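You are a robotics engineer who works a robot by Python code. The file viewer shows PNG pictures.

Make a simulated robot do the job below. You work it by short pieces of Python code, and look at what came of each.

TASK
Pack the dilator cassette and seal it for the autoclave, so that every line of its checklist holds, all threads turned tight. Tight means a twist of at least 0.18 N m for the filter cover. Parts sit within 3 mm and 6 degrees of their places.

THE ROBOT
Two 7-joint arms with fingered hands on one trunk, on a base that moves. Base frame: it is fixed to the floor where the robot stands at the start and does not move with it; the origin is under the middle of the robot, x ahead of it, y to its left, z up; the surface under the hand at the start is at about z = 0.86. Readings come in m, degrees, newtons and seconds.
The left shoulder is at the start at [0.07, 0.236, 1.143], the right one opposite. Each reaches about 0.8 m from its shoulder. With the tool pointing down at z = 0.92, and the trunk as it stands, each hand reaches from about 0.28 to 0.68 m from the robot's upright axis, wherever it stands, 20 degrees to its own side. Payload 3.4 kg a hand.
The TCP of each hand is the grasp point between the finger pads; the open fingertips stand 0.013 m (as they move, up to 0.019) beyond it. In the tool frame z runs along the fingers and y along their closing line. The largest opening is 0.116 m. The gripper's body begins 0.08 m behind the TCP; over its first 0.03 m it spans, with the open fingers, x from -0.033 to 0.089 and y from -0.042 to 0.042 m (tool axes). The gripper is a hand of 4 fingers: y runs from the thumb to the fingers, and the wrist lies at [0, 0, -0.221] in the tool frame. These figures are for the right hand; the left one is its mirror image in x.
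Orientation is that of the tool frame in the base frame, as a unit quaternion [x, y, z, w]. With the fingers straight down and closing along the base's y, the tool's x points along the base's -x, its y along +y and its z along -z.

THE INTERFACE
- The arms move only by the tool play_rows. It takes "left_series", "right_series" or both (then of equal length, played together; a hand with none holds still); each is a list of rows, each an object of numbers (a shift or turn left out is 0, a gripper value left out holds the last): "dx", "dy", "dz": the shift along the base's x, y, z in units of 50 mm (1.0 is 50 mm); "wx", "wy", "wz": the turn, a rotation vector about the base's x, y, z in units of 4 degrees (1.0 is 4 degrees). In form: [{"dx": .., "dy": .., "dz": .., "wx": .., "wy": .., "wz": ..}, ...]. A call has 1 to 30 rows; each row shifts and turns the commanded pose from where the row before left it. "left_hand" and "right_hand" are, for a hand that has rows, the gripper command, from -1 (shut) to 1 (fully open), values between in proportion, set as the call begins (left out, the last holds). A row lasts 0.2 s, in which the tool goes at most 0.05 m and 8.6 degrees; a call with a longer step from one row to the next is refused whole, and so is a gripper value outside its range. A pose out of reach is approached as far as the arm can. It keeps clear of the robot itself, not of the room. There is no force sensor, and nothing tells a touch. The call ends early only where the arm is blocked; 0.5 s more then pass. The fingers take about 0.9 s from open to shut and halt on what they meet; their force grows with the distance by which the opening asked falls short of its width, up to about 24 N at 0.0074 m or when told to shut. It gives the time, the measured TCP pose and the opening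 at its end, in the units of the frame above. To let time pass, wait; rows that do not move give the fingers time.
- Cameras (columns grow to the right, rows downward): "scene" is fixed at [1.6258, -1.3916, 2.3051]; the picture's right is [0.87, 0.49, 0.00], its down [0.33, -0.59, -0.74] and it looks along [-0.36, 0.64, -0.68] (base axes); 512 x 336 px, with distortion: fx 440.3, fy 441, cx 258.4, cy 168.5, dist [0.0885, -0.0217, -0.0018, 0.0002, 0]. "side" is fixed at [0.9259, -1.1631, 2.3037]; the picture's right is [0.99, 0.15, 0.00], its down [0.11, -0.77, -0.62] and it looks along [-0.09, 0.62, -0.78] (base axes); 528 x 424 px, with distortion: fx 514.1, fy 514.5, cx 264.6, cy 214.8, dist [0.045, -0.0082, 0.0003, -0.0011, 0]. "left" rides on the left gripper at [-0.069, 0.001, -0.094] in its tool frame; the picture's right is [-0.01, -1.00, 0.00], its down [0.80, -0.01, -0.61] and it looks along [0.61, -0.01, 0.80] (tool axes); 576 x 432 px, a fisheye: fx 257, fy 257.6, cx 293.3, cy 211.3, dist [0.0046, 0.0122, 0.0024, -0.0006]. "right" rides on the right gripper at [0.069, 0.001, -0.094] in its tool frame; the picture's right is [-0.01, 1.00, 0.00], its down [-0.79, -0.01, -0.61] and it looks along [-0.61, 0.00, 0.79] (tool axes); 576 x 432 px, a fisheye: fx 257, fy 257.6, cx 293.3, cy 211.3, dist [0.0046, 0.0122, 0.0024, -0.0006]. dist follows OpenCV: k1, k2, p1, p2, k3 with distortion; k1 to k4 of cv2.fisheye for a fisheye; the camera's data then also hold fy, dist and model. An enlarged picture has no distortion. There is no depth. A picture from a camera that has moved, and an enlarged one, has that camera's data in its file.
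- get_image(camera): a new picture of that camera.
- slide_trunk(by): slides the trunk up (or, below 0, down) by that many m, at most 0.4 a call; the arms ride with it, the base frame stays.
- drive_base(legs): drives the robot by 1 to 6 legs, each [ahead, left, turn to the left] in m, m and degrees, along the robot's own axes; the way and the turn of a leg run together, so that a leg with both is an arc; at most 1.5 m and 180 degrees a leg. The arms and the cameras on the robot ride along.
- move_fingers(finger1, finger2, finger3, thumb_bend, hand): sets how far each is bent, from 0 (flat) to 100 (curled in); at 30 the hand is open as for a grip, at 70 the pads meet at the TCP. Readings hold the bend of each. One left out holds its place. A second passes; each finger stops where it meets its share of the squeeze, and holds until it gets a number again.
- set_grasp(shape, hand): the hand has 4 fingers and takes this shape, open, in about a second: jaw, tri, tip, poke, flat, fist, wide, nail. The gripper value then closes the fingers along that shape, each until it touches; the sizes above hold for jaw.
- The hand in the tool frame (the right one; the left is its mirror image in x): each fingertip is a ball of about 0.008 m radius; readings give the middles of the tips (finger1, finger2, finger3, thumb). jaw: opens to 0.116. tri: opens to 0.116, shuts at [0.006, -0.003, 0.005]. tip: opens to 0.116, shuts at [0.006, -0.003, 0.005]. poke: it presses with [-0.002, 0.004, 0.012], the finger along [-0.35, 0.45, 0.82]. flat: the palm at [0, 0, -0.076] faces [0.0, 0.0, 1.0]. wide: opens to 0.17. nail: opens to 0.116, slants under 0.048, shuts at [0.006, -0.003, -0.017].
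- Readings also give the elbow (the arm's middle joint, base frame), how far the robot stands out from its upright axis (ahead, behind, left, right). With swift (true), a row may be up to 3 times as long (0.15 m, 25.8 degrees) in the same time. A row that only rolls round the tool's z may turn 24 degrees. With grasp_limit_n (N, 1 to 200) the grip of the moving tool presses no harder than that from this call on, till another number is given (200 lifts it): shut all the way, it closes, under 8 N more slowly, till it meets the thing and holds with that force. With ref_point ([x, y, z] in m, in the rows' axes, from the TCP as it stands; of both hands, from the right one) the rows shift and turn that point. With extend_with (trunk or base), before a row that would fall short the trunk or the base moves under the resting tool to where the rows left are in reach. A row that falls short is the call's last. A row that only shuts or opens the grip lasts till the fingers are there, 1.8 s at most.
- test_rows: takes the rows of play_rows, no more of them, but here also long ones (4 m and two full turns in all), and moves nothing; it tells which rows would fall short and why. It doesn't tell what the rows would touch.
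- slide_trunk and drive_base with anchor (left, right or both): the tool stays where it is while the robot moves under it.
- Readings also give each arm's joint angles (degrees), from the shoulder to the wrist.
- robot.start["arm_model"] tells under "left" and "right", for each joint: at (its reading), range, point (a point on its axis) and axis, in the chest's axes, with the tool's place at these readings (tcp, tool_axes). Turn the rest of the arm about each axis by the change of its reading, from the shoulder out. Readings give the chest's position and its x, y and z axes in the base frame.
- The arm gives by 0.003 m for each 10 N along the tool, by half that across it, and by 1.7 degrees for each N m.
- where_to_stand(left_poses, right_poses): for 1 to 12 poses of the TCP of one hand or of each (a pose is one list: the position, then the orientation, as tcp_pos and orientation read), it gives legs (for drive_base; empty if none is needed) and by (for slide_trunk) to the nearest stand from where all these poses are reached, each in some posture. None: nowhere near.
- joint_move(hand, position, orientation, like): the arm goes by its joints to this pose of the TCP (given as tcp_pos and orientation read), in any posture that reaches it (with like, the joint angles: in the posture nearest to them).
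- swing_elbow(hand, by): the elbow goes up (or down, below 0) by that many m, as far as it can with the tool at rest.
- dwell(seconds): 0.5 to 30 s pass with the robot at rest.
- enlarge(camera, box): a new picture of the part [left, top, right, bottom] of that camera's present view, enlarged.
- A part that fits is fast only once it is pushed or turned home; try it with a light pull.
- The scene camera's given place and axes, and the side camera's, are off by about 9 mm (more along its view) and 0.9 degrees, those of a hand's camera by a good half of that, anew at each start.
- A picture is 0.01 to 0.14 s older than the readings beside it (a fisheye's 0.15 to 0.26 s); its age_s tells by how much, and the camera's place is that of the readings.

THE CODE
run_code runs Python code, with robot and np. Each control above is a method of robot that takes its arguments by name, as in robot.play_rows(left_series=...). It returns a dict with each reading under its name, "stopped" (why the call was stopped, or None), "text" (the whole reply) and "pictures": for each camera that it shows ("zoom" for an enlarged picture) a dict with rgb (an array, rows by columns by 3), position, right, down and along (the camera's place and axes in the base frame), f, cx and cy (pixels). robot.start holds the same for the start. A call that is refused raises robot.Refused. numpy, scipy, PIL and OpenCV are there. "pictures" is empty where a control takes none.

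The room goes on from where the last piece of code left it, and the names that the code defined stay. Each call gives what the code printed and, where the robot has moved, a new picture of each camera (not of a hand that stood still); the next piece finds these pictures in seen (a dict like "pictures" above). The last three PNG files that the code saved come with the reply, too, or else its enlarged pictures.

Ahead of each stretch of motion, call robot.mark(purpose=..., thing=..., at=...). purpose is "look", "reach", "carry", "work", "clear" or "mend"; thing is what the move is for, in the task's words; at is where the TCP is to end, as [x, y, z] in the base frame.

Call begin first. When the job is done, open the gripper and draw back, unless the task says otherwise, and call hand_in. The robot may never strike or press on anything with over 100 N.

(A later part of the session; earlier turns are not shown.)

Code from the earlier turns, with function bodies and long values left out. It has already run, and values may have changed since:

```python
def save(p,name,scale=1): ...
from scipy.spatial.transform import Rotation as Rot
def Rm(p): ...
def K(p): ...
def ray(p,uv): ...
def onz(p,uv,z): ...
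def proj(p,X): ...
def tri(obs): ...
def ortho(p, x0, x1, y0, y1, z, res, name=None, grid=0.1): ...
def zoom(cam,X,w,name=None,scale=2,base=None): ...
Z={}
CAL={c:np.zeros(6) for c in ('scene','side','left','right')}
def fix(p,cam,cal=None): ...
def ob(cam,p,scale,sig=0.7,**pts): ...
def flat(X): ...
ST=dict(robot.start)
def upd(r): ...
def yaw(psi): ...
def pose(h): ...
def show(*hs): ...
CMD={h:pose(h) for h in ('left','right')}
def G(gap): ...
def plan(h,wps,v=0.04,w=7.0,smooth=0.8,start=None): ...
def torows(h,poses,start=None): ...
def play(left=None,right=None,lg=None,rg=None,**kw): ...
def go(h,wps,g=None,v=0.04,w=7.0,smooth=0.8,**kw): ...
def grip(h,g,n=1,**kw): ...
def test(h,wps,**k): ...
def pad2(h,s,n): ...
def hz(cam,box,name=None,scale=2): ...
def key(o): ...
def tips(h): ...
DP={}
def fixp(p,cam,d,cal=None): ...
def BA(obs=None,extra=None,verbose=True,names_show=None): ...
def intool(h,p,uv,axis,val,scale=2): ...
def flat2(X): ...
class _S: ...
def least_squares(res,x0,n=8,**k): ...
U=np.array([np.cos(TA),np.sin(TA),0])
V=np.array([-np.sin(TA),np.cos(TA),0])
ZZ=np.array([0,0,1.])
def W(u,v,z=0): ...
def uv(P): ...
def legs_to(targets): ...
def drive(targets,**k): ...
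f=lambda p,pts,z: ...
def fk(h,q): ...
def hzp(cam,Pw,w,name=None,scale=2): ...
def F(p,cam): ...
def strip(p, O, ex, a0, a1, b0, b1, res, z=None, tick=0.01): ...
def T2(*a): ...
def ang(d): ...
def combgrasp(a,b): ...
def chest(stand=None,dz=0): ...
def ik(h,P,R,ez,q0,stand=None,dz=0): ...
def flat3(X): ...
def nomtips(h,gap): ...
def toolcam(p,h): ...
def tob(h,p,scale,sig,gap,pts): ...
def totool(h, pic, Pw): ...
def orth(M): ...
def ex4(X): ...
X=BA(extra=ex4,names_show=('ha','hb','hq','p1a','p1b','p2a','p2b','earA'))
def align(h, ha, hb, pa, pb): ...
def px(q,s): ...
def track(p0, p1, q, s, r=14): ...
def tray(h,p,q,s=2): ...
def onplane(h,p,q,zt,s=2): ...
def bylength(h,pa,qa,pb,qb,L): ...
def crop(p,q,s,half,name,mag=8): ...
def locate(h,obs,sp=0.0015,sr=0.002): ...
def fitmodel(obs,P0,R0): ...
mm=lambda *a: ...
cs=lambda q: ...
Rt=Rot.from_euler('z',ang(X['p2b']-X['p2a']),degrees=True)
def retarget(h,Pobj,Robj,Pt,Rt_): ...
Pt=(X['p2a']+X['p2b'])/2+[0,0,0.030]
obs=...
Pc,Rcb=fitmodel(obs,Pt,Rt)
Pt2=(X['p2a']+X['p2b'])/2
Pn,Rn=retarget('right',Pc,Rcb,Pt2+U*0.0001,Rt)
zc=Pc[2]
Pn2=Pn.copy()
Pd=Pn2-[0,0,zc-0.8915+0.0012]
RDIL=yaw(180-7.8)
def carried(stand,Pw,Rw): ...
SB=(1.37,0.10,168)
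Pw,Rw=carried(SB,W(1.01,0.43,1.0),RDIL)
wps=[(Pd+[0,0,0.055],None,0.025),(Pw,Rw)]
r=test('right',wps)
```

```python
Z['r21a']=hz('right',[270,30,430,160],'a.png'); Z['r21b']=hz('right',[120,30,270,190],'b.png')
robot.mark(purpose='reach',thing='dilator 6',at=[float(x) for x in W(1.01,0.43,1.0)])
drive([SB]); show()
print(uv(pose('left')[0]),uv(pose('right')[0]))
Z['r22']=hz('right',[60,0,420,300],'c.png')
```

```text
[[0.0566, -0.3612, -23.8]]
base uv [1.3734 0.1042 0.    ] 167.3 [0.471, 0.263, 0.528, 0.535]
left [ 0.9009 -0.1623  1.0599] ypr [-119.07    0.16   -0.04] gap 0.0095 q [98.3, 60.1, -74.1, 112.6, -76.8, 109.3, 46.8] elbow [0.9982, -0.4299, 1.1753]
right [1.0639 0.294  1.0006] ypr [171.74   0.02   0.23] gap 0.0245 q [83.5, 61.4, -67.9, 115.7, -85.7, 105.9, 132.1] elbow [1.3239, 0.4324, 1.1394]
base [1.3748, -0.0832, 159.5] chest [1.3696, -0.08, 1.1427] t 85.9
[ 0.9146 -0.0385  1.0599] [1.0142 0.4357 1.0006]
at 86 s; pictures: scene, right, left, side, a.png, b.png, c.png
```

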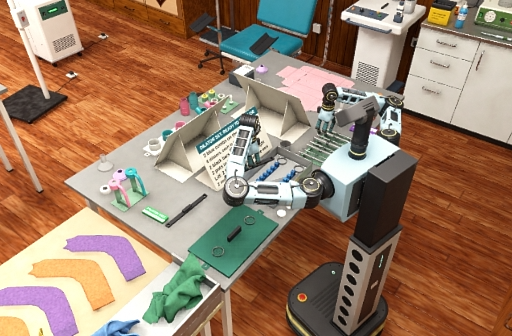

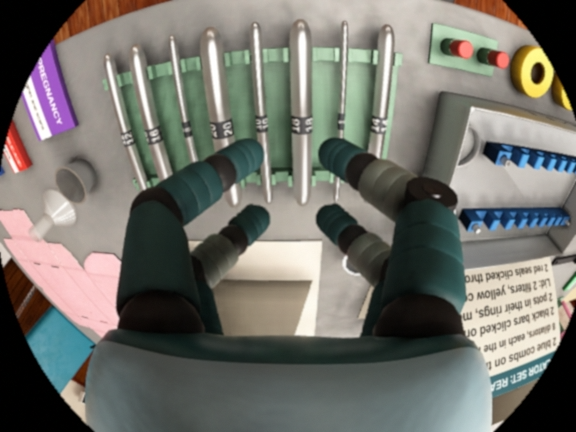

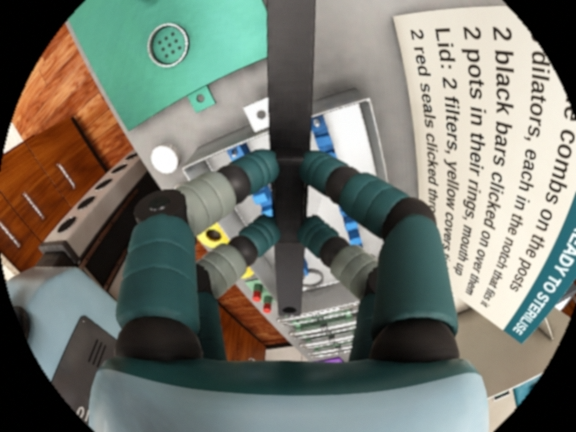

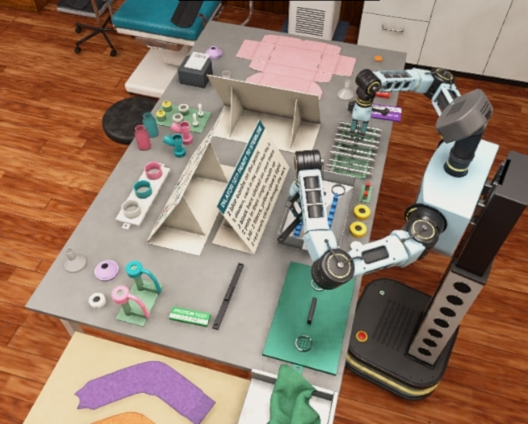

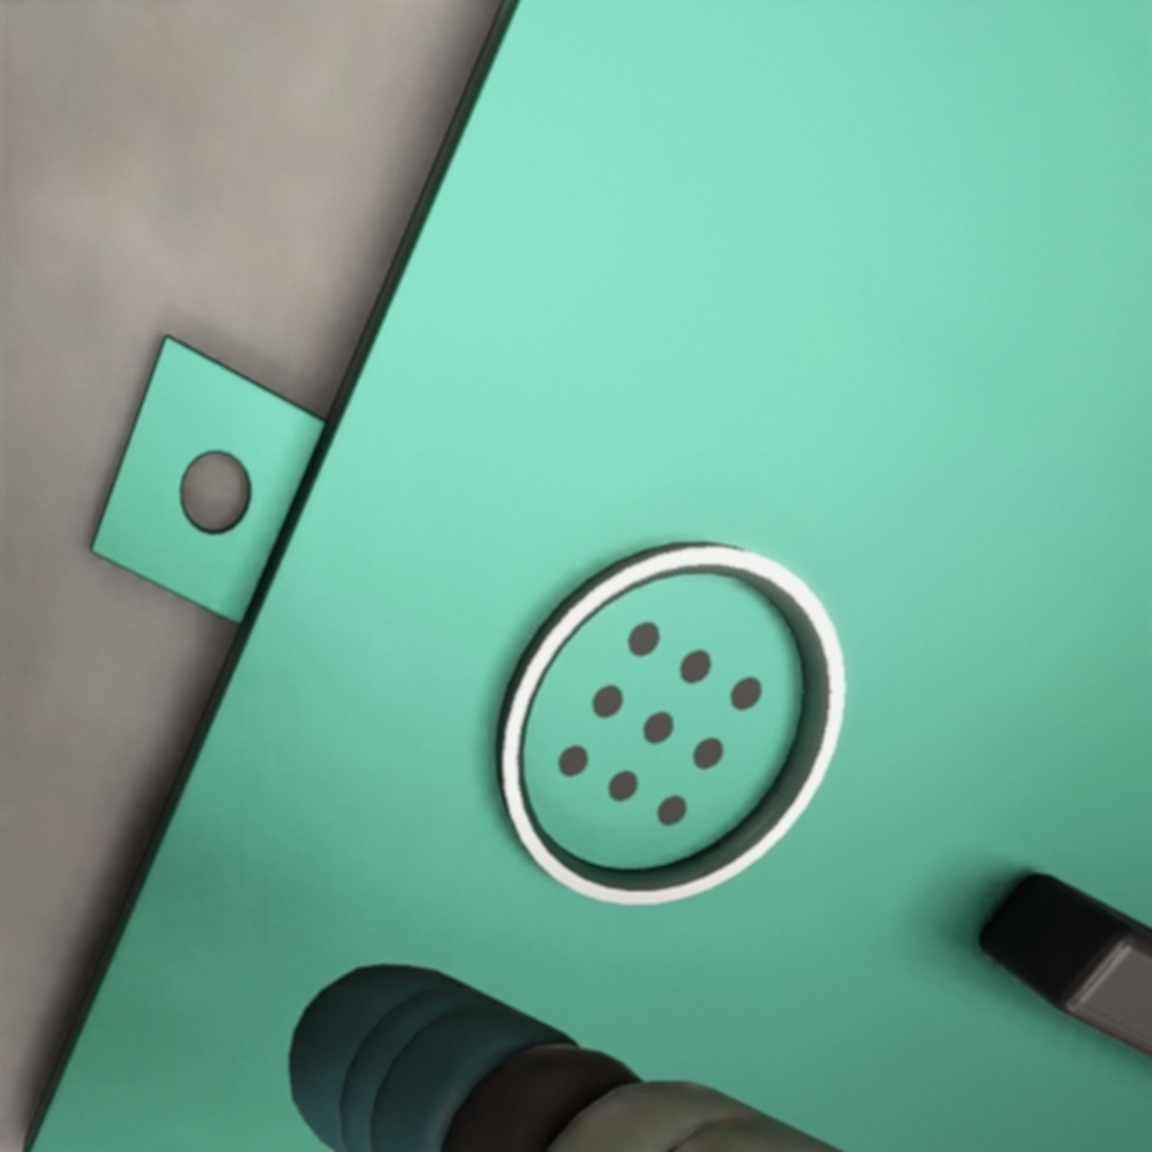

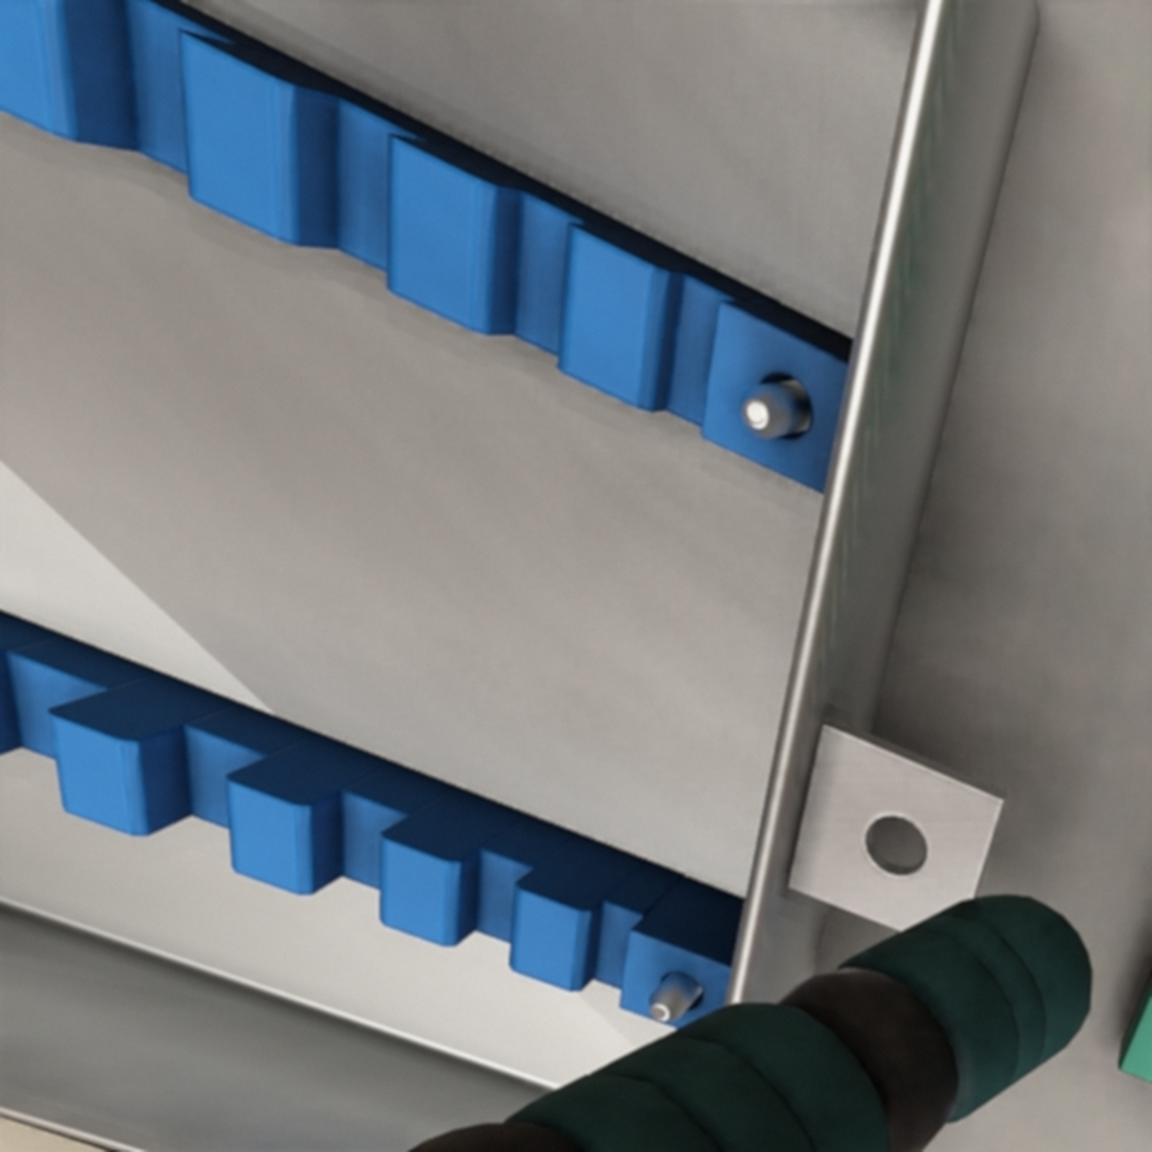

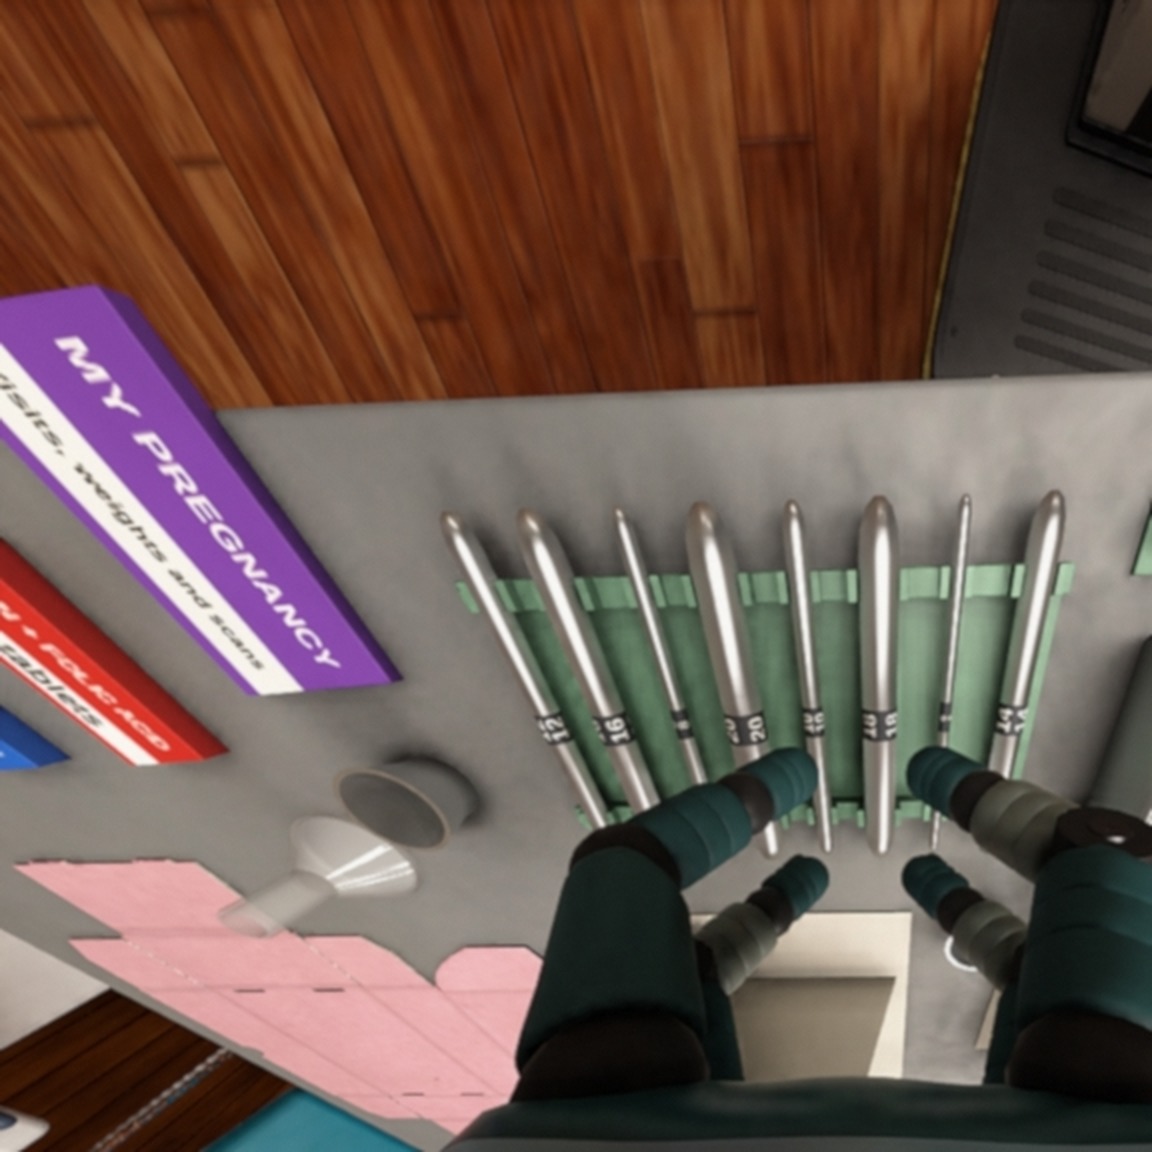

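```python
Z['r22b']=hz('right',[180,10,400,210],'a.png'); Z['r22c']=hz('right',[430,25,560,230],'b.png'); Z['l22']=hz('left',[140,20,340,170],'c.png')
```

```text
at 86 s; pictures: a.png, b.png, c.png
```

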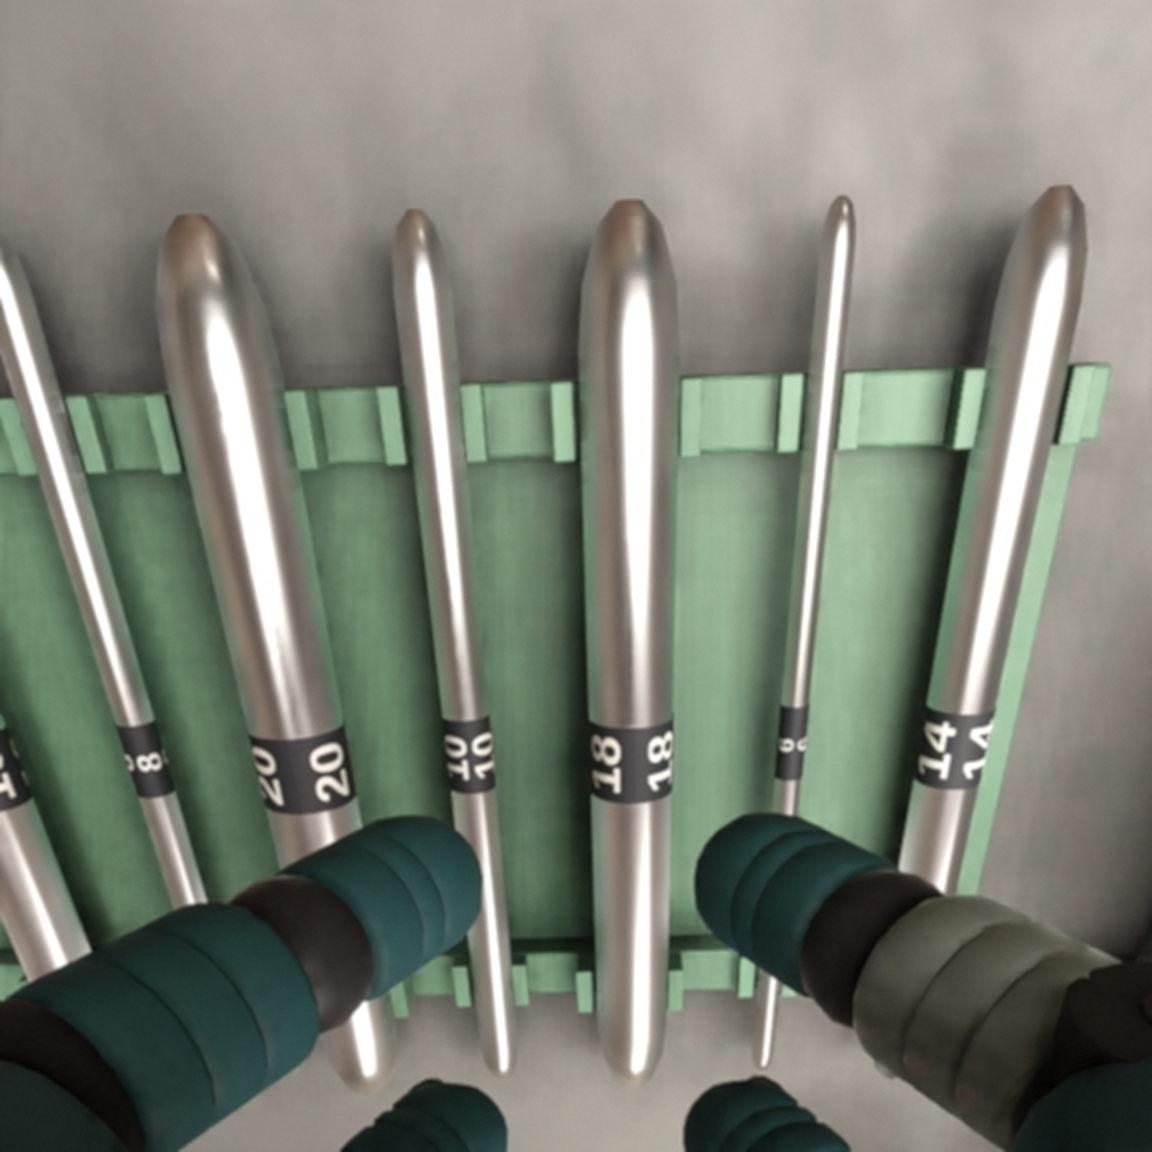

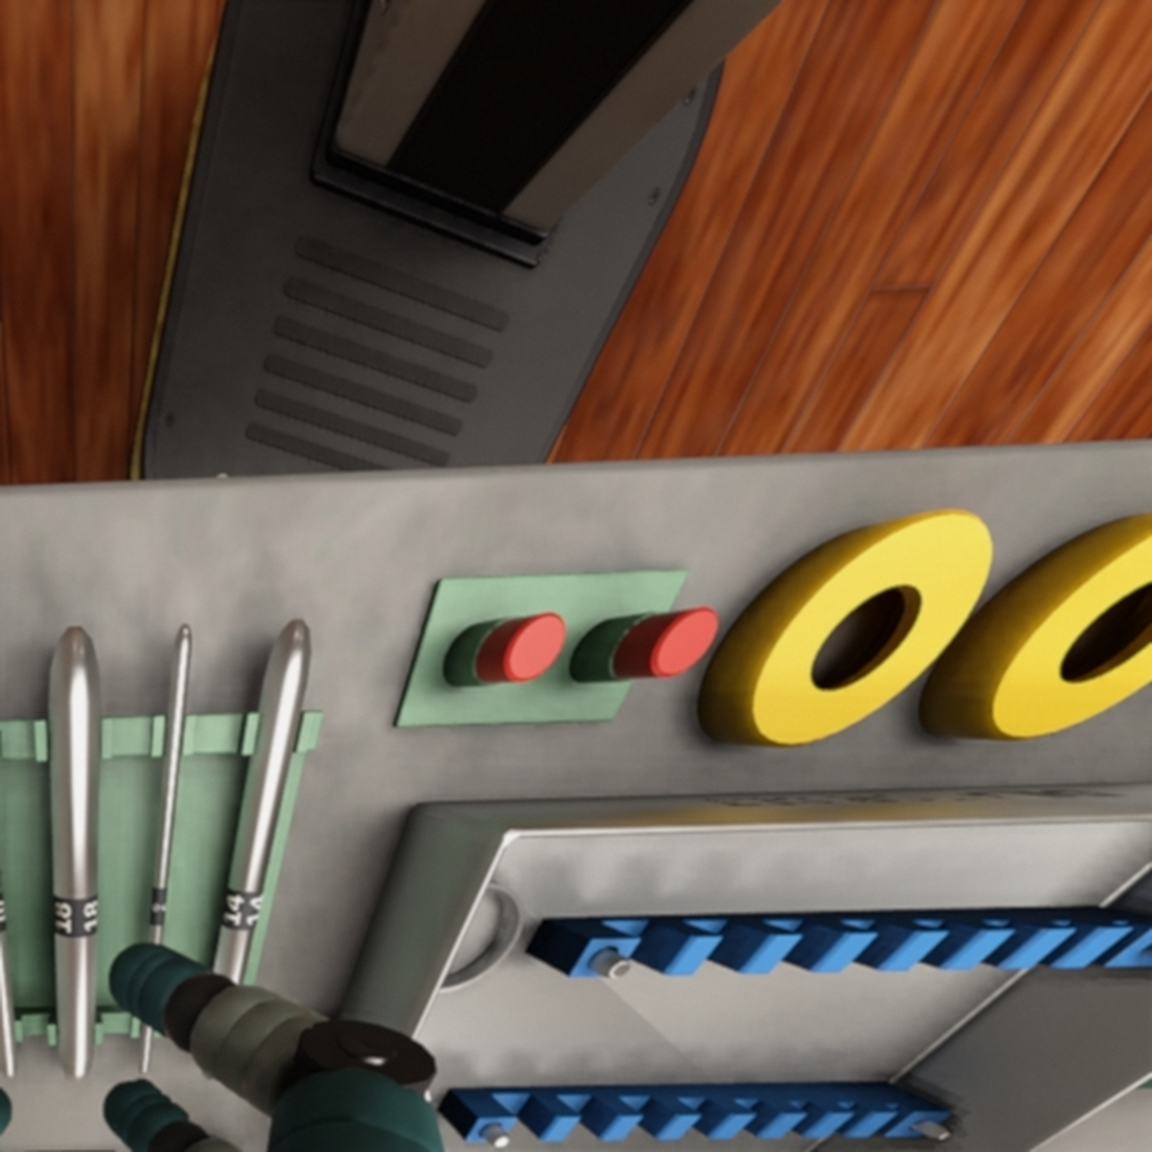

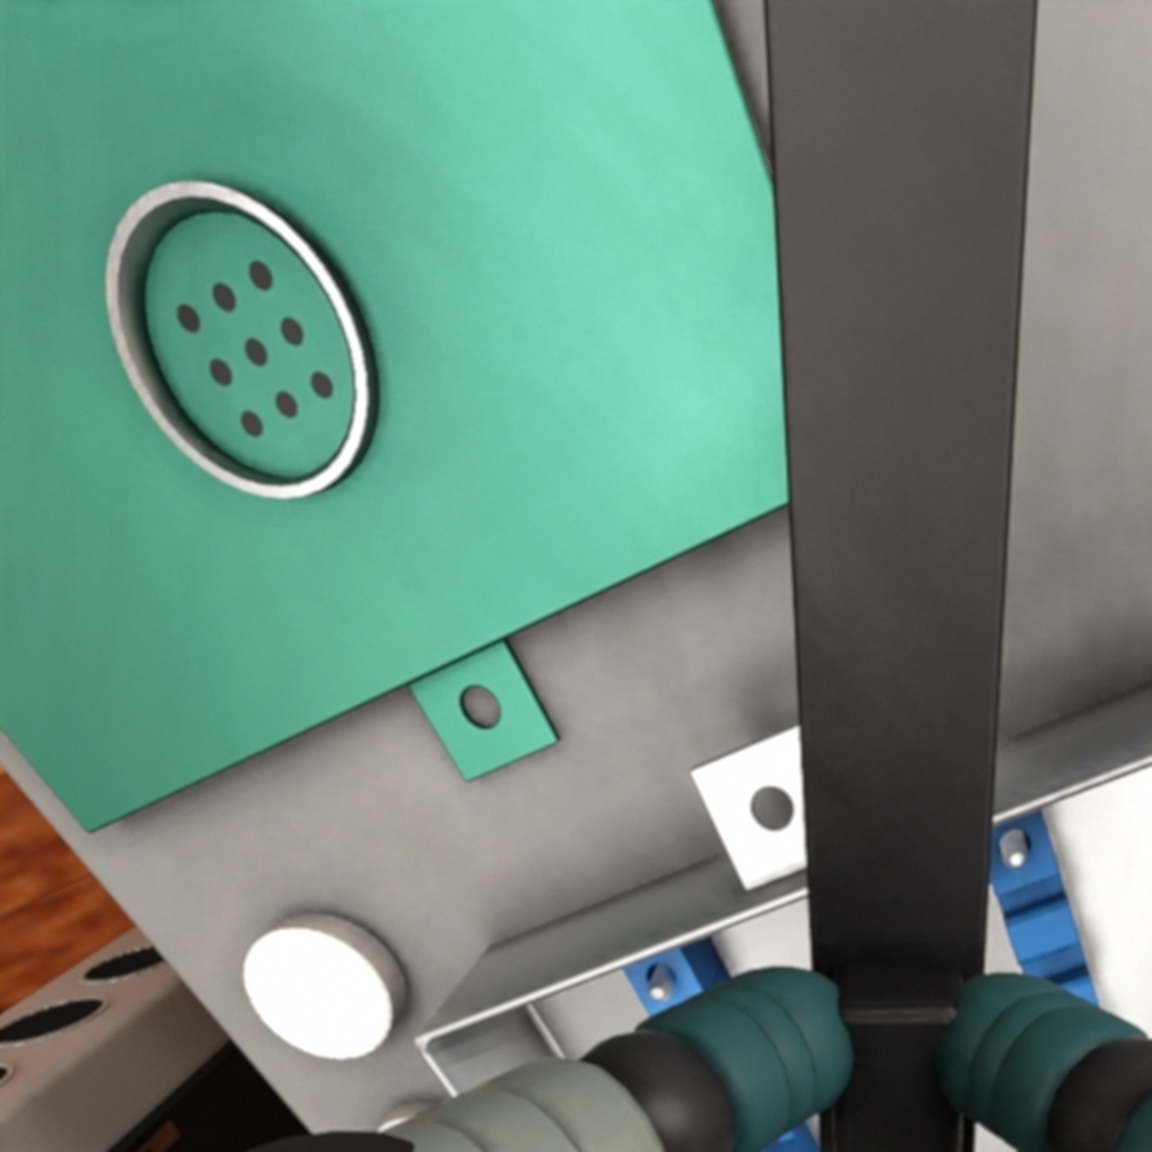

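```python
ob('right',Z['r21a'],2,fB=(658,728),learB=(215,492)); ob('right',Z['r21b'],2,p2a=(756,414),p1a=(660,1012),earA=(896,845))
ob('left',Z['l22'],2,fB=(256,352),learB=(480,707),earA=(772,808),lidc2=(90,832),w1=(318,993),p1a=(1016,860),p2a=(659,992))
ob('right',Z['r22c'],2,s2=(534,647),s1=(684,642),p2b=(621,968),p1b=(501,1141),p1a=(941,1135),y2=(866,638))
DS=[6,8,10,12,14,16,18,20]
sdb={12:(1083,322),16:(1066,399),8:(1045,496),20:(1028,568),10:(1006,675),18:(989,756),14:(947,949)}
sda={12:(455,205),16:(433,281),8:(407,374),20:(382,448),10:(357,546),18:(332,625),14:(275,812)}
scb={12:(990,459),16:(945,498),8:(896,557),20:(848,598),10:(800,660),18:(749,702)}
sca={12:(566,283),16:(520,321),8:(470,377),20:(418,411),10:(368,470),18:(314,511),14:(209,612)}
ob('side',Z['sd_dil'],2.4,sig=1.5,**{'d%db'%k:v for k,v in sdb.items()},**{'d%da'%k:v for k,v in sda.items()})
ob('scene',Z['sc_dil'],2.4,sig=2,**{'d%db'%k:v for k,v in scb.items()},**{'d%da'%k:v for k,v in sca.items()})
ob('right',Z['r22'],2,sig=1.0,d12b=(447,511),d16b=(525,507),d8b=(618,508))
ob('right',Z['r22b'],2,sig=1.0,d20b=(190,214),d10b=(413,209),d18b=(628,200),d6b=(843,195),d14b=(1060,185),d10a=(503,1076),d6a=(763,1069),d18a=(633,1085),d20a=(369,1090))
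X=BA(extra=ex4,verbose=False)
for c_ in CAL: print(c_,np.degrees(CAL[c_][:3]),CAL[c_][3:]*1000)
for k in list(DP): print(k[0],np.array(k[1:]),np.degrees(DP[k][:3]).round(2),(DP[k][3:]*1000).round(1))
for d in DS: a,b=X['d%da'%d],X['d%db'%d]; print(d,uv(a),uv(b),uv((a+b)/2),round(np.linalg.norm(a-b),4))
for n in ('p1a','p1b','p2a','p2b','earA','earB','s1','s2','y1','y2','w1','w2','fB','learB','b2a','b2b'): print(n,uv(X[n]))
NOTCH=dict(zip(DS,[-98,-77,-54,-29,-2,27,58,91]))
def finger(g,th,side):
    y=g/2+8; pts=np.array([[y,0,8],[31.6+(y-23)*.92,16.3-(23-y)*.06,8.5],[48+(y-23)*.74,43.2-(23-y)*.12,11],[30,82,11]],float)
    S=np.vstack([np.linspace(pts[i],pts[i+1],12) for i in range(3)]); S[:,0]*=side; t=np.radians(th)
    return np.c_[S[:,0]*np.cos(t)+S[:,1]*np.sin(t),-S[:,0]*np.sin(t)+S[:,1]*np.cos(t),S[:,2]]
for d in DS:
    row=[]
    for th in (0,10,15,20,25,30):
        for h in np.arange(0,16,0.5):
            S=np.vstack([finger(d+4,th,1),finger(d+4,th,-1)])+[NOTCH[d],27-0.7-d/2+h,0]
            cl=[(S[:,1]-S[:,2]).min()]+[(np.hypot(S[:,0]-NOTCH[e],S[:,1]-(26.3-e/2))-S[:,2]-e/2).min() for e in DS if e<d]
            cl.append((np.hypot(np.maximum(S[:,0]+123,0),np.maximum(S[:,1]-52.5,0))-S[:,2]).min())
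            if min(cl)>1.0: break
        row.append((th,h))
    print(d,row)
```

```text
scene [-0.8433 -0.3156 -0.0879] [ 2.2037 -4.8062 -6.199 ]
side [ 0.4405 -0.1514  0.1171] [-0.5928 -6.3478  3.5332]
left [0.0591 0.1198 0.0566] [ 2.2027  0.2222 -3.5314]
right [ 0.0547  0.4172 -0.0111] [ 0.6047  5.4951 -3.0019]
left [ 0.2264 -0.062   1.0199] [-0.01  0.   -0.04] [-0.5 -0.9 -0.6]
left [ 0.2948 -0.1121  1.1349] [ 0.15 -0.05  0.06] [ 0.7  2.5 -0.4]
left [0.5602 0.2312 1.134 ] [-0.03  0.03 -0.02] [-0.2 -0.   0.2]
right [ 0.2959 -0.1882  1.2252] [ 0.01 -0.02  0.01] [0.2 0.4 0.3]
left [ 0.1602 -0.0311  1.1528] [ 0.01 -0.03  0.02] [0.5 0.2 0.1]
left [ 0.2317 -0.0114  0.9769] [-0.04  0.03 -0.04] [-1.3 -0.3  0.9]
right [ 1.0668 -0.2776  1.2247] [ 0.01  0.06 -0.08] [ 1.1 -0.8  1. ]
right [ 0.8083 -0.2965  1.1155] [-0.06  0.04  0.05] [-0.3 -2.5 -0.4]
right [ 0.8074 -0.2979  1.0118] [-0.   -0.02 -0.1 ] [ 0.9  0.9 -0.3]
right [ 0.8072 -0.3     0.9748] [ 0.   -0.    0.02] [0.9 0.1 0.4]
right [0.9256 0.0382 1.0481] [ 0.08 -0.01 -0.05] [-0.9  0.7 -0.2]
right [0.9787 0.0275 1.0465] [ 0.04 -0.    0.02] [ 0.4  1.  -0.6]
right [0.9882 0.0344 1.0157] [-0.01  0.01  0.01] [-0.6 -1.1 -0. ]
left [ 0.8678 -0.2232  1.1545] [-0.01  0.04 -0.01] [-1.1 -0.4 -0.2]
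right [ 1.0061 -0.2141  1.0957] [ 0.11 -0.03  0.29] [-0.1  1.7 -0.1]
right [1.132  0.2852 1.0956] [-0.11 -0.03 -0.07] [-0.2 -1.4 -0.3]
6 [0.921  0.3921 0.876 ] [1.1001 0.393  0.8762] [1.0105 0.3926 0.8761] 0.1791
8 [0.9212 0.5351 0.8782] [1.0992 0.5377 0.8771] [1.0102 0.5364 0.8777] 0.178
10 [0.9213 0.4643 0.8781] [1.0999 0.4652 0.8776] [1.0106 0.4648 0.8778] 0.1786
12 [0.9208 0.6057 0.8802] [1.0997 0.6088 0.8785] [1.0102 0.6072 0.8793] 0.1789
14 [0.9213 0.3558 0.8817] [1.1    0.3583 0.8801] [1.0107 0.357  0.8809] 0.1787
16 [0.9213 0.5697 0.883 ] [1.0998 0.5735 0.8816] [1.0105 0.5716 0.8823] 0.1786
18 [0.9208 0.4284 0.8823] [1.0997 0.4292 0.882 ] [1.0102 0.4288 0.8822] 0.179
20 [0.9201 0.501  0.8819] [1.0996 0.501  0.8835] [1.0099 0.501  0.8827] 0.1794
p1a [ 0.893  -0.0178  0.9027]
p1b [0.8924 0.206  0.9027]
p2a [ 0.9891 -0.0177  0.9027]
p2b [0.9885 0.2061 0.9027]
earA [ 0.9413 -0.0499  0.9071]
earB [0.9403 0.3061 0.9071]
s1 [1.0905 0.2462 0.8961]
s2 [1.0903 0.2902 0.8957]
y1 [1.0912 0.0935 0.8786]
y2 [1.091  0.173  0.8795]
w1 [ 1.0918 -0.0421  0.8741]
w2 [1.0983 0.0209 0.8737]
fB [ 1.0084 -0.1618  0.8746]
learB [ 1.0085 -0.0888  0.8649]
b2a [ 0.7398 -0.3848  0.8698]
b2b [ 0.7442 -0.1611  0.8697]
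6 [(0, np.float64(15.5)), (10, np.float64(15.5)), (15, np.float64(15.5)), (20, np.float64(9.0)), (25, np.float64(0.0)), (30, np.float64(0.0))]
8 [(0, np.float64(11.0)), (10, np.float64(8.5)), (15, np.float64(7.0)), (20, np.float64(5.5)), (25, np.float64(4.0)), (30, np.float64(2.5))]
10 [(0, np.float64(11.5)), (10, np.float64(8.5)), (15, np.float64(7.0)), (20, np.float64(5.5)), (25, np.float64(4.0)), (30, np.float64(2.0))]
12 [(0, np.float64(12.0)), (10, np.float64(9.0)), (15, np.float64(7.5)), (20, np.float64(5.5)), (25, np.float64(3.5)), (30, np.float64(1.5))]
14 [(0, np.float64(12.5)), (10, np.float64(9.0)), (15, np.float64(7.5)), (20, np.float64(5.5)), (25, np.float64(3.5)), (30, np.float64(1.5))]
16 [(0, np.float64(13.0)), (10, np.float64(9.5)), (15, np.float64(7.5)), (20, np.float64(5.5)), (25, np.float64(3.5)), (30, np.float64(1.0))]
18 [(0, np.float64(13.5)), (10, np.float64(9.5)), (15, np.float64(7.5)), (20, np.float64(5.5)), (25, np.float64(3.0)), (30, np.float64(1.5))]
20 [(0, np.float64(13.5)), (10, np.float64(10.0)), (15, np.float64(8.0)), (20, np.float64(5.5)), (25, np.float64(3.0)), (30, np.float64(3.0))]
at 86 s; pictures: none, as the robot has not moved
```

```python
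RACK={d:uv((X['d%da'%d]+X['d%db'%d])/2) for d in DS}
for d in DS: RACK[d]=np.array([1.0104,0.357+0.03575*[14,6,18,10,20,8,16,12].index(d),0.8732+d/2000])
ORDER=[20,6,8,10,12,14,16,18]
for i,d in enumerate(ORDER):
    rest=ORDER[i+1:]; row=[]
    for th in (-20,-15,-10,-5,0,5,10,15,20):
        S=np.vstack([finger(d+6,th,1),finger(d+6,th,-1)])+[RACK[d][1]*1000,RACK[d][2]*1000+0.5,0]
        cl=[(np.hypot(S[:,0]-RACK[e][1]*1000,S[:,1]-RACK[e][2]*1000)-S[:,2]-e/2).min() for e in rest]+[99]
        row.append('%d:%.1f/%.1f'%(th,min(cl),(S[:,1]-S[:,2]).min()-865))
    print(d,row)
print('placing')
for i,d in enumerate(ORDER):
    row=[]
    for th in (0,10,15,20,25,30,35):
        for h in np.arange(0,16,0.5):
            S=np.vstack([finger(d+5,th,1),finger(d+5,th,-1)])+[NOTCH[d],27-0.7-d/2+h,0]
            cl=[(S[:,1]-S[:,2]).min()]+[(np.hypot(S[:,0]-NOTCH[e],S[:,1]-(26.3-e/2))-S[:,2]-e/2).min() for e in ORDER[:i]]
            cl.append((np.hypot(np.maximum(S[:,0]+123,0),np.maximum(S[:,1]-52.5,0))-S[:,2]).min())
            if min(cl)>0.5: break
        row.append((th,float(h)))
    print(d,row)
```

```text
20 ['-20:-4.0/3.5', '-15:-2.0/5.3', '-10:-0.3/7.1', '-5:1.3/8.9', '0:2.5/10.7', '5:2.8/8.9', '10:1.4/7.1', '15:-0.3/5.3', '20:-2.2/3.5']
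6 ['-20:-8.3/-1.1', '-15:-5.4/0.1', '-10:-2.9/1.3', '-5:-0.5/2.5', '0:-1.5/3.7', '5:-3.8/2.5', '10:-6.4/1.3', '15:-9.1/0.1', '20:-11.9/-1.1']
8 ['-20:5.5/-0.4', '-15:4.5/0.8', '-10:3.1/2.1', '-5:1.6/3.4', '0:-0.2/4.7', '5:-2.2/3.4', '10:-4.5/2.1', '15:-7.2/0.8', '20:-9.9/-0.4']
10 ['-20:-11.5/0.2', '-15:-8.8/1.6', '-10:-6.2/2.9', '-5:-4.0/4.3', '0:-2.0/5.7', '5:-0.2/4.3', '10:1.3/2.9', '15:2.6/1.6', '20:3.7/0.2']
12 ['-20:-9.5/0.9', '-15:-6.9/2.3', '-10:-4.6/3.7', '-5:-2.6/5.2', '0:-0.7/6.7', '5:0.9/5.2', '10:2.3/3.7', '15:3.4/2.3', '20:4.2/0.9']
14 ['-20:37.5/1.5', '-15:35.9/3.0', '-10:33.5/4.6', '-5:30.3/6.1', '0:26.6/7.7', '5:22.5/6.1', '10:18.0/4.6', '15:13.1/3.0', '20:7.9/1.5']
16 ['-20:69.4/2.2', '-15:73.1/3.8', '-10:77.3/5.4', '-5:81.8/7.0', '0:86.7/8.7', '5:91.8/7.0', '10:97.0/5.4', '15:99.0/3.8', '20:99.0/2.2']
18 ['-20:99.0/2.9', '-15:99.0/4.5', '-10:99.0/6.2', '-5:99.0/8.0', '0:99.0/9.7', '5:99.0/8.0', '10:99.0/6.2', '15:99.0/4.5', '20:99.0/2.9']
placing
20 [(0, 0.0), (10, 0.0), (15, 0.0), (20, 0.0), (25, 1.0), (30, 2.5), (35, 4.0)]
6 [(0, 15.5), (10, 15.5), (15, 15.5), (20, 8.5), (25, 0.0), (30, 0.0), (35, 0.0)]
8 [(0, 10.5), (10, 8.0), (15, 6.5), (20, 5.0), (25, 3.5), (30, 2.0), (35, 0.0)]
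10 [(0, 11.5), (10, 8.5), (15, 7.0), (20, 5.0), (25, 3.5), (30, 1.5), (35, 0.0)]
12 [(0, 11.5), (10, 8.5), (15, 7.0), (20, 5.0), (25, 3.5), (30, 1.0), (35, 0.0)]
14 [(0, 12.0), (10, 9.0), (15, 7.0), (20, 5.0), (25, 3.0), (30, 1.0), (35, 0.0)]
16 [(0, 12.5), (10, 9.0), (15, 7.0), (20, 5.0), (25, 3.0), (30, 5.0), (35, 10.5)]
18 [(0, 13.0), (10, 15.0), (15, 15.5), (20, 15.5), (25, 15.5), (30, 15.5), (35, 15.5)]
at 86 s; pictures: none, as the robot has not moved
```

```python
def Rroll(th): return Rot.from_rotvec(-U*np.radians(th))*RDIL   # top of the hand toward +v for th>0
print(Rroll(30).apply([0,0,-1])@V)
def tcp_for(C,R): return np.array(C)-0.0048*R.apply([0,0,1])
BIAS={'left':np.zeros(3),'right':np.zeros(3)}   # true minus commanded
RBAR=yaw(-97.8)
C=W(*RACK[20]); R=Rroll(0)
sl=plan('left',[(W(0.86,-0.2,1.03),None),(W(0.82,-0.29,0.975),RBAR)])
sr=plan('right',[(tcp_for(C,R)+[0,0,0.03],R)],v=0.03)
print(robot.test_rows(left_series=torows('left',sl))['text'][:200]); print(robot.test_rows(right_series=torows('right',sr))['text'][:200])
robot.mark(purpose='reach',thing='dilator 20',at=[float(x) for x in tcp_for(C,R)])
play(left=sl,right=sr,rg=G(0.029)); show()
Z['r23']=hz('right',[143,0,443,300],'a.png')
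```

```text
0.5
every row is in reach
left fingertips at the last pose, as now bent (base frame): [[0.782, -0.42, 0.97], [0.787, -0.382, 0.97], [0.764, -0.379, 0.97], [0.759, -0.416, 0.97]]
every row is in reach
right fingertips at the last pose, as now bent (base frame): [[1.086, 0.337, 0.912], [1.048, 0.341, 0.912], [1.054, 0.381, 0.912], [1.091, 0.376, 0.913]]
  left at [ 0.7716 -0.3987  0.9733] err mm [-1.5 -0.1 -1.7] deg [-0.06  0.25  0.1 ] gap 0.0094
  right at [1.0689 0.3571 0.918 ] err mm [-0.  -1.1  0. ] deg [0.13 0.22 0.  ] gap 0.029
left [ 0.7716 -0.3987  0.9733] ypr [-97.7   -0.1   -0.24] gap 0.0094 q [85.9, 79.3, -75.8, 83.7, -92.1, 99.7, 16.8] elbow [1.0606, -0.4988, 1.1448]
right [1.0689 0.3571 0.918 ] ypr [172.2   -0.24  -0.1 ] gap 0.029 q [73.6, 69.7, -72.0, 111.9, -94.5, 94.4, 118.5] elbow [1.3656, 0.4359, 1.1155]
base [1.3748, -0.0831, 159.5] chest [1.3703, -0.0801, 1.1439] t 89.0
at 89 s; pictures: scene, right, left, side, a.png
```

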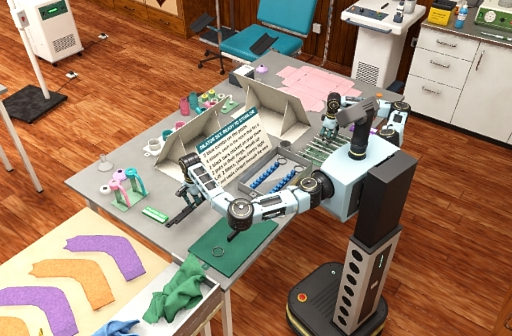

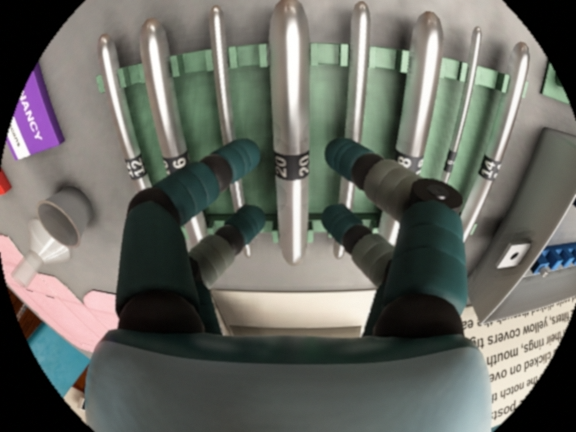

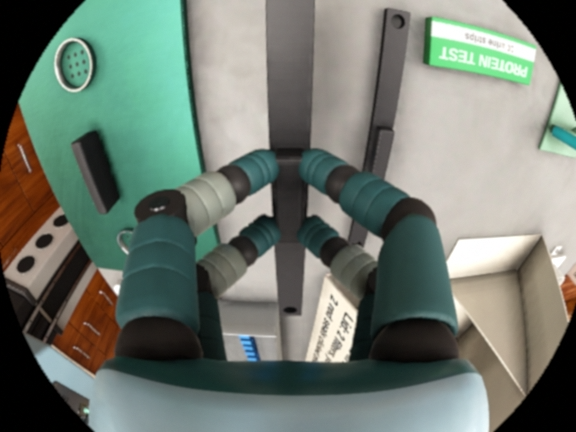

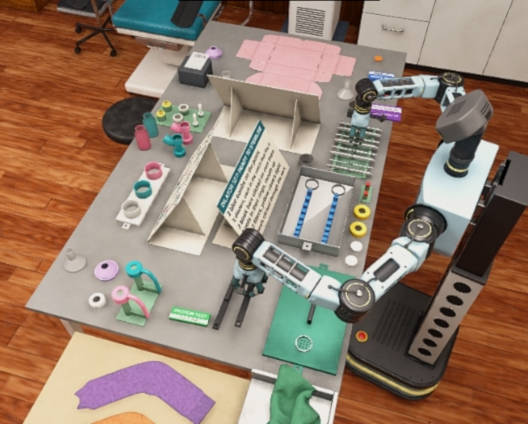

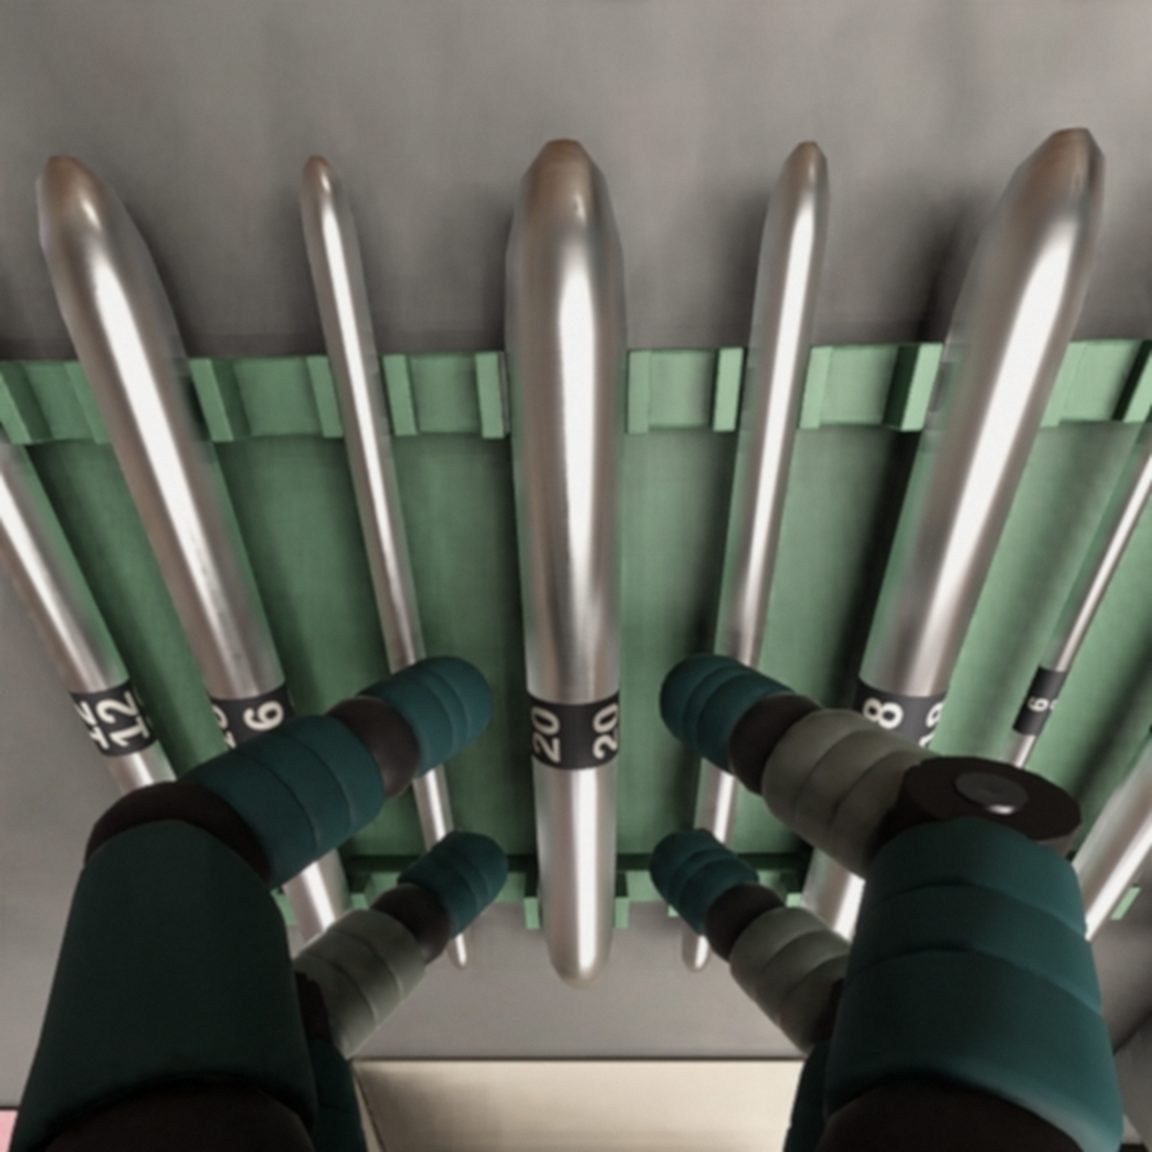

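```python
def truepose(h,pic):
    a=F(pic,h); b=fix(toolcam(pic,h),h); R=Rot.from_matrix(Rm(a).T@Rm(b)); return a['position']-R.apply(b['position']),R
def bias(h,pic):
    P,R=truepose(h,pic); d=P-CMD[h][0]; print('true-cmd (u,v,z) mm',(uv(d)*1000).round(1),'rot',uv(np.degrees((R*CMD[h][1].inv()).as_rotvec())).round(2)); return d
p=Z['r23']
locate('right',[(p,q,2,X[n]) for n,q in dict(d8a=(460,969),d10a=(695,971),d8b=(317,156),d10b=(808,142),d20b=(564,140),d16b=(59,157),d18b=(1075,129)).items()])
bias('right',p)
print(totool('right',p,[X['d20a'],X['d20b']]))
print(bylength('right',p,(578,985),p,(564,140),0.179))
```

```text
located [ 0.06  0.07 -0.  ] [-0.7 -1.  -1.3] res px [ 4.8  1.3  0.2 -0.2  0.2  1.1  0.1 -0.2 -0.6 -0.3  0.1 -3.1 -0.5  0.5]
true-cmd (u,v,z) mm [-0.6 -0.  -0.5] rot [ 0.14  0.33 -0.  ]
[[-0.0895 -0.0009  0.0361]
 [ 0.0899 -0.0009  0.0334]]
(array([-0.0889, -0.001 ,  0.0347]), array([ 0.0901, -0.0008,  0.0347]))
at 89 s; pictures: none, as the robot has not moved
```

```python
CC=(X['p1a']+X['p1b']+X['p2a']+X['p2b'])/4; CC[2]=0
EV=(X['p1b']+X['p2b']-X['p1a']-X['p2a']); EV[2]=0; EV/=np.linalg.norm(EV); EU=np.cross(EV,ZZ)
print(uv(CC),ang(EU))
COMBTOP=0.8915
def seat(d): return CC+EV*NOTCH[d]/1000+ZZ*(COMBTOP-0.0007-d/2000)
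P,R=CMD['right']
go('right',[(P+V*0.0005-[0,0,0.0302],None,0.018)],smooth=0.6)
grip('right',-1)
Z['r24']=hz('right',[143,0,443,300],'a.png')
if 0.014<ST['right_finger_gap']<0.022:
    P,R=CMD['right']; Rp=Rot.from_euler('z',ang(EU)+7.8,degrees=True)*Rroll(0); T=tcp_for(seat(20),Rp)
    robot.mark(purpose='carry',thing='dilator 20',at=[float(x) for x in T])
    go('right',[(P+[0,0,0.04],None,0.025),(P+[0,0,0.07]-V*0.05-U*0.01,None),(T+V*0.03+[0,0,0.068],Rp),(T+[0,0,0.05],None,0.03),(T+[0,0,0.026],None,0.015)]); show('right')
    Z['r25']=hz('right',[143,0,443,300],'b.png'); Z['sd25']=hzp('side',W(0.94,0.12,0.9),100,'c.png',2.2)
```

```text
[0.9407 0.0942 0.    ] -7.649413735210094
  right at [1.0687 0.359  0.8866] err mm [-0.3  0.3 -1.2] deg [0.13 0.22 0.  ] gap 0.029
  right at [1.07   0.3593 0.8869] err mm [ 1.   0.6 -0.9] deg [0.24 0.21 0.12] gap 0.017
  right at [0.956  0.0558 0.9103] err mm [-0.9 -0.  -1.3] deg [ 0.35  0.09 -0.15] gap 0.0165
right [0.956  0.0558 0.9103] ypr [172.2   -0.14  -0.34] gap 0.0165 q [79.7, 13.5, -80.8, 91.9, -100.3, 97.0, 154.2] elbow [1.1492, 0.2925, 1.1006]
base [1.3748, -0.0831, 159.5] chest [1.3699, -0.0828, 1.146] t 95.4
at 95 s; pictures: scene, right, side, a.png, b.png, c.png
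```

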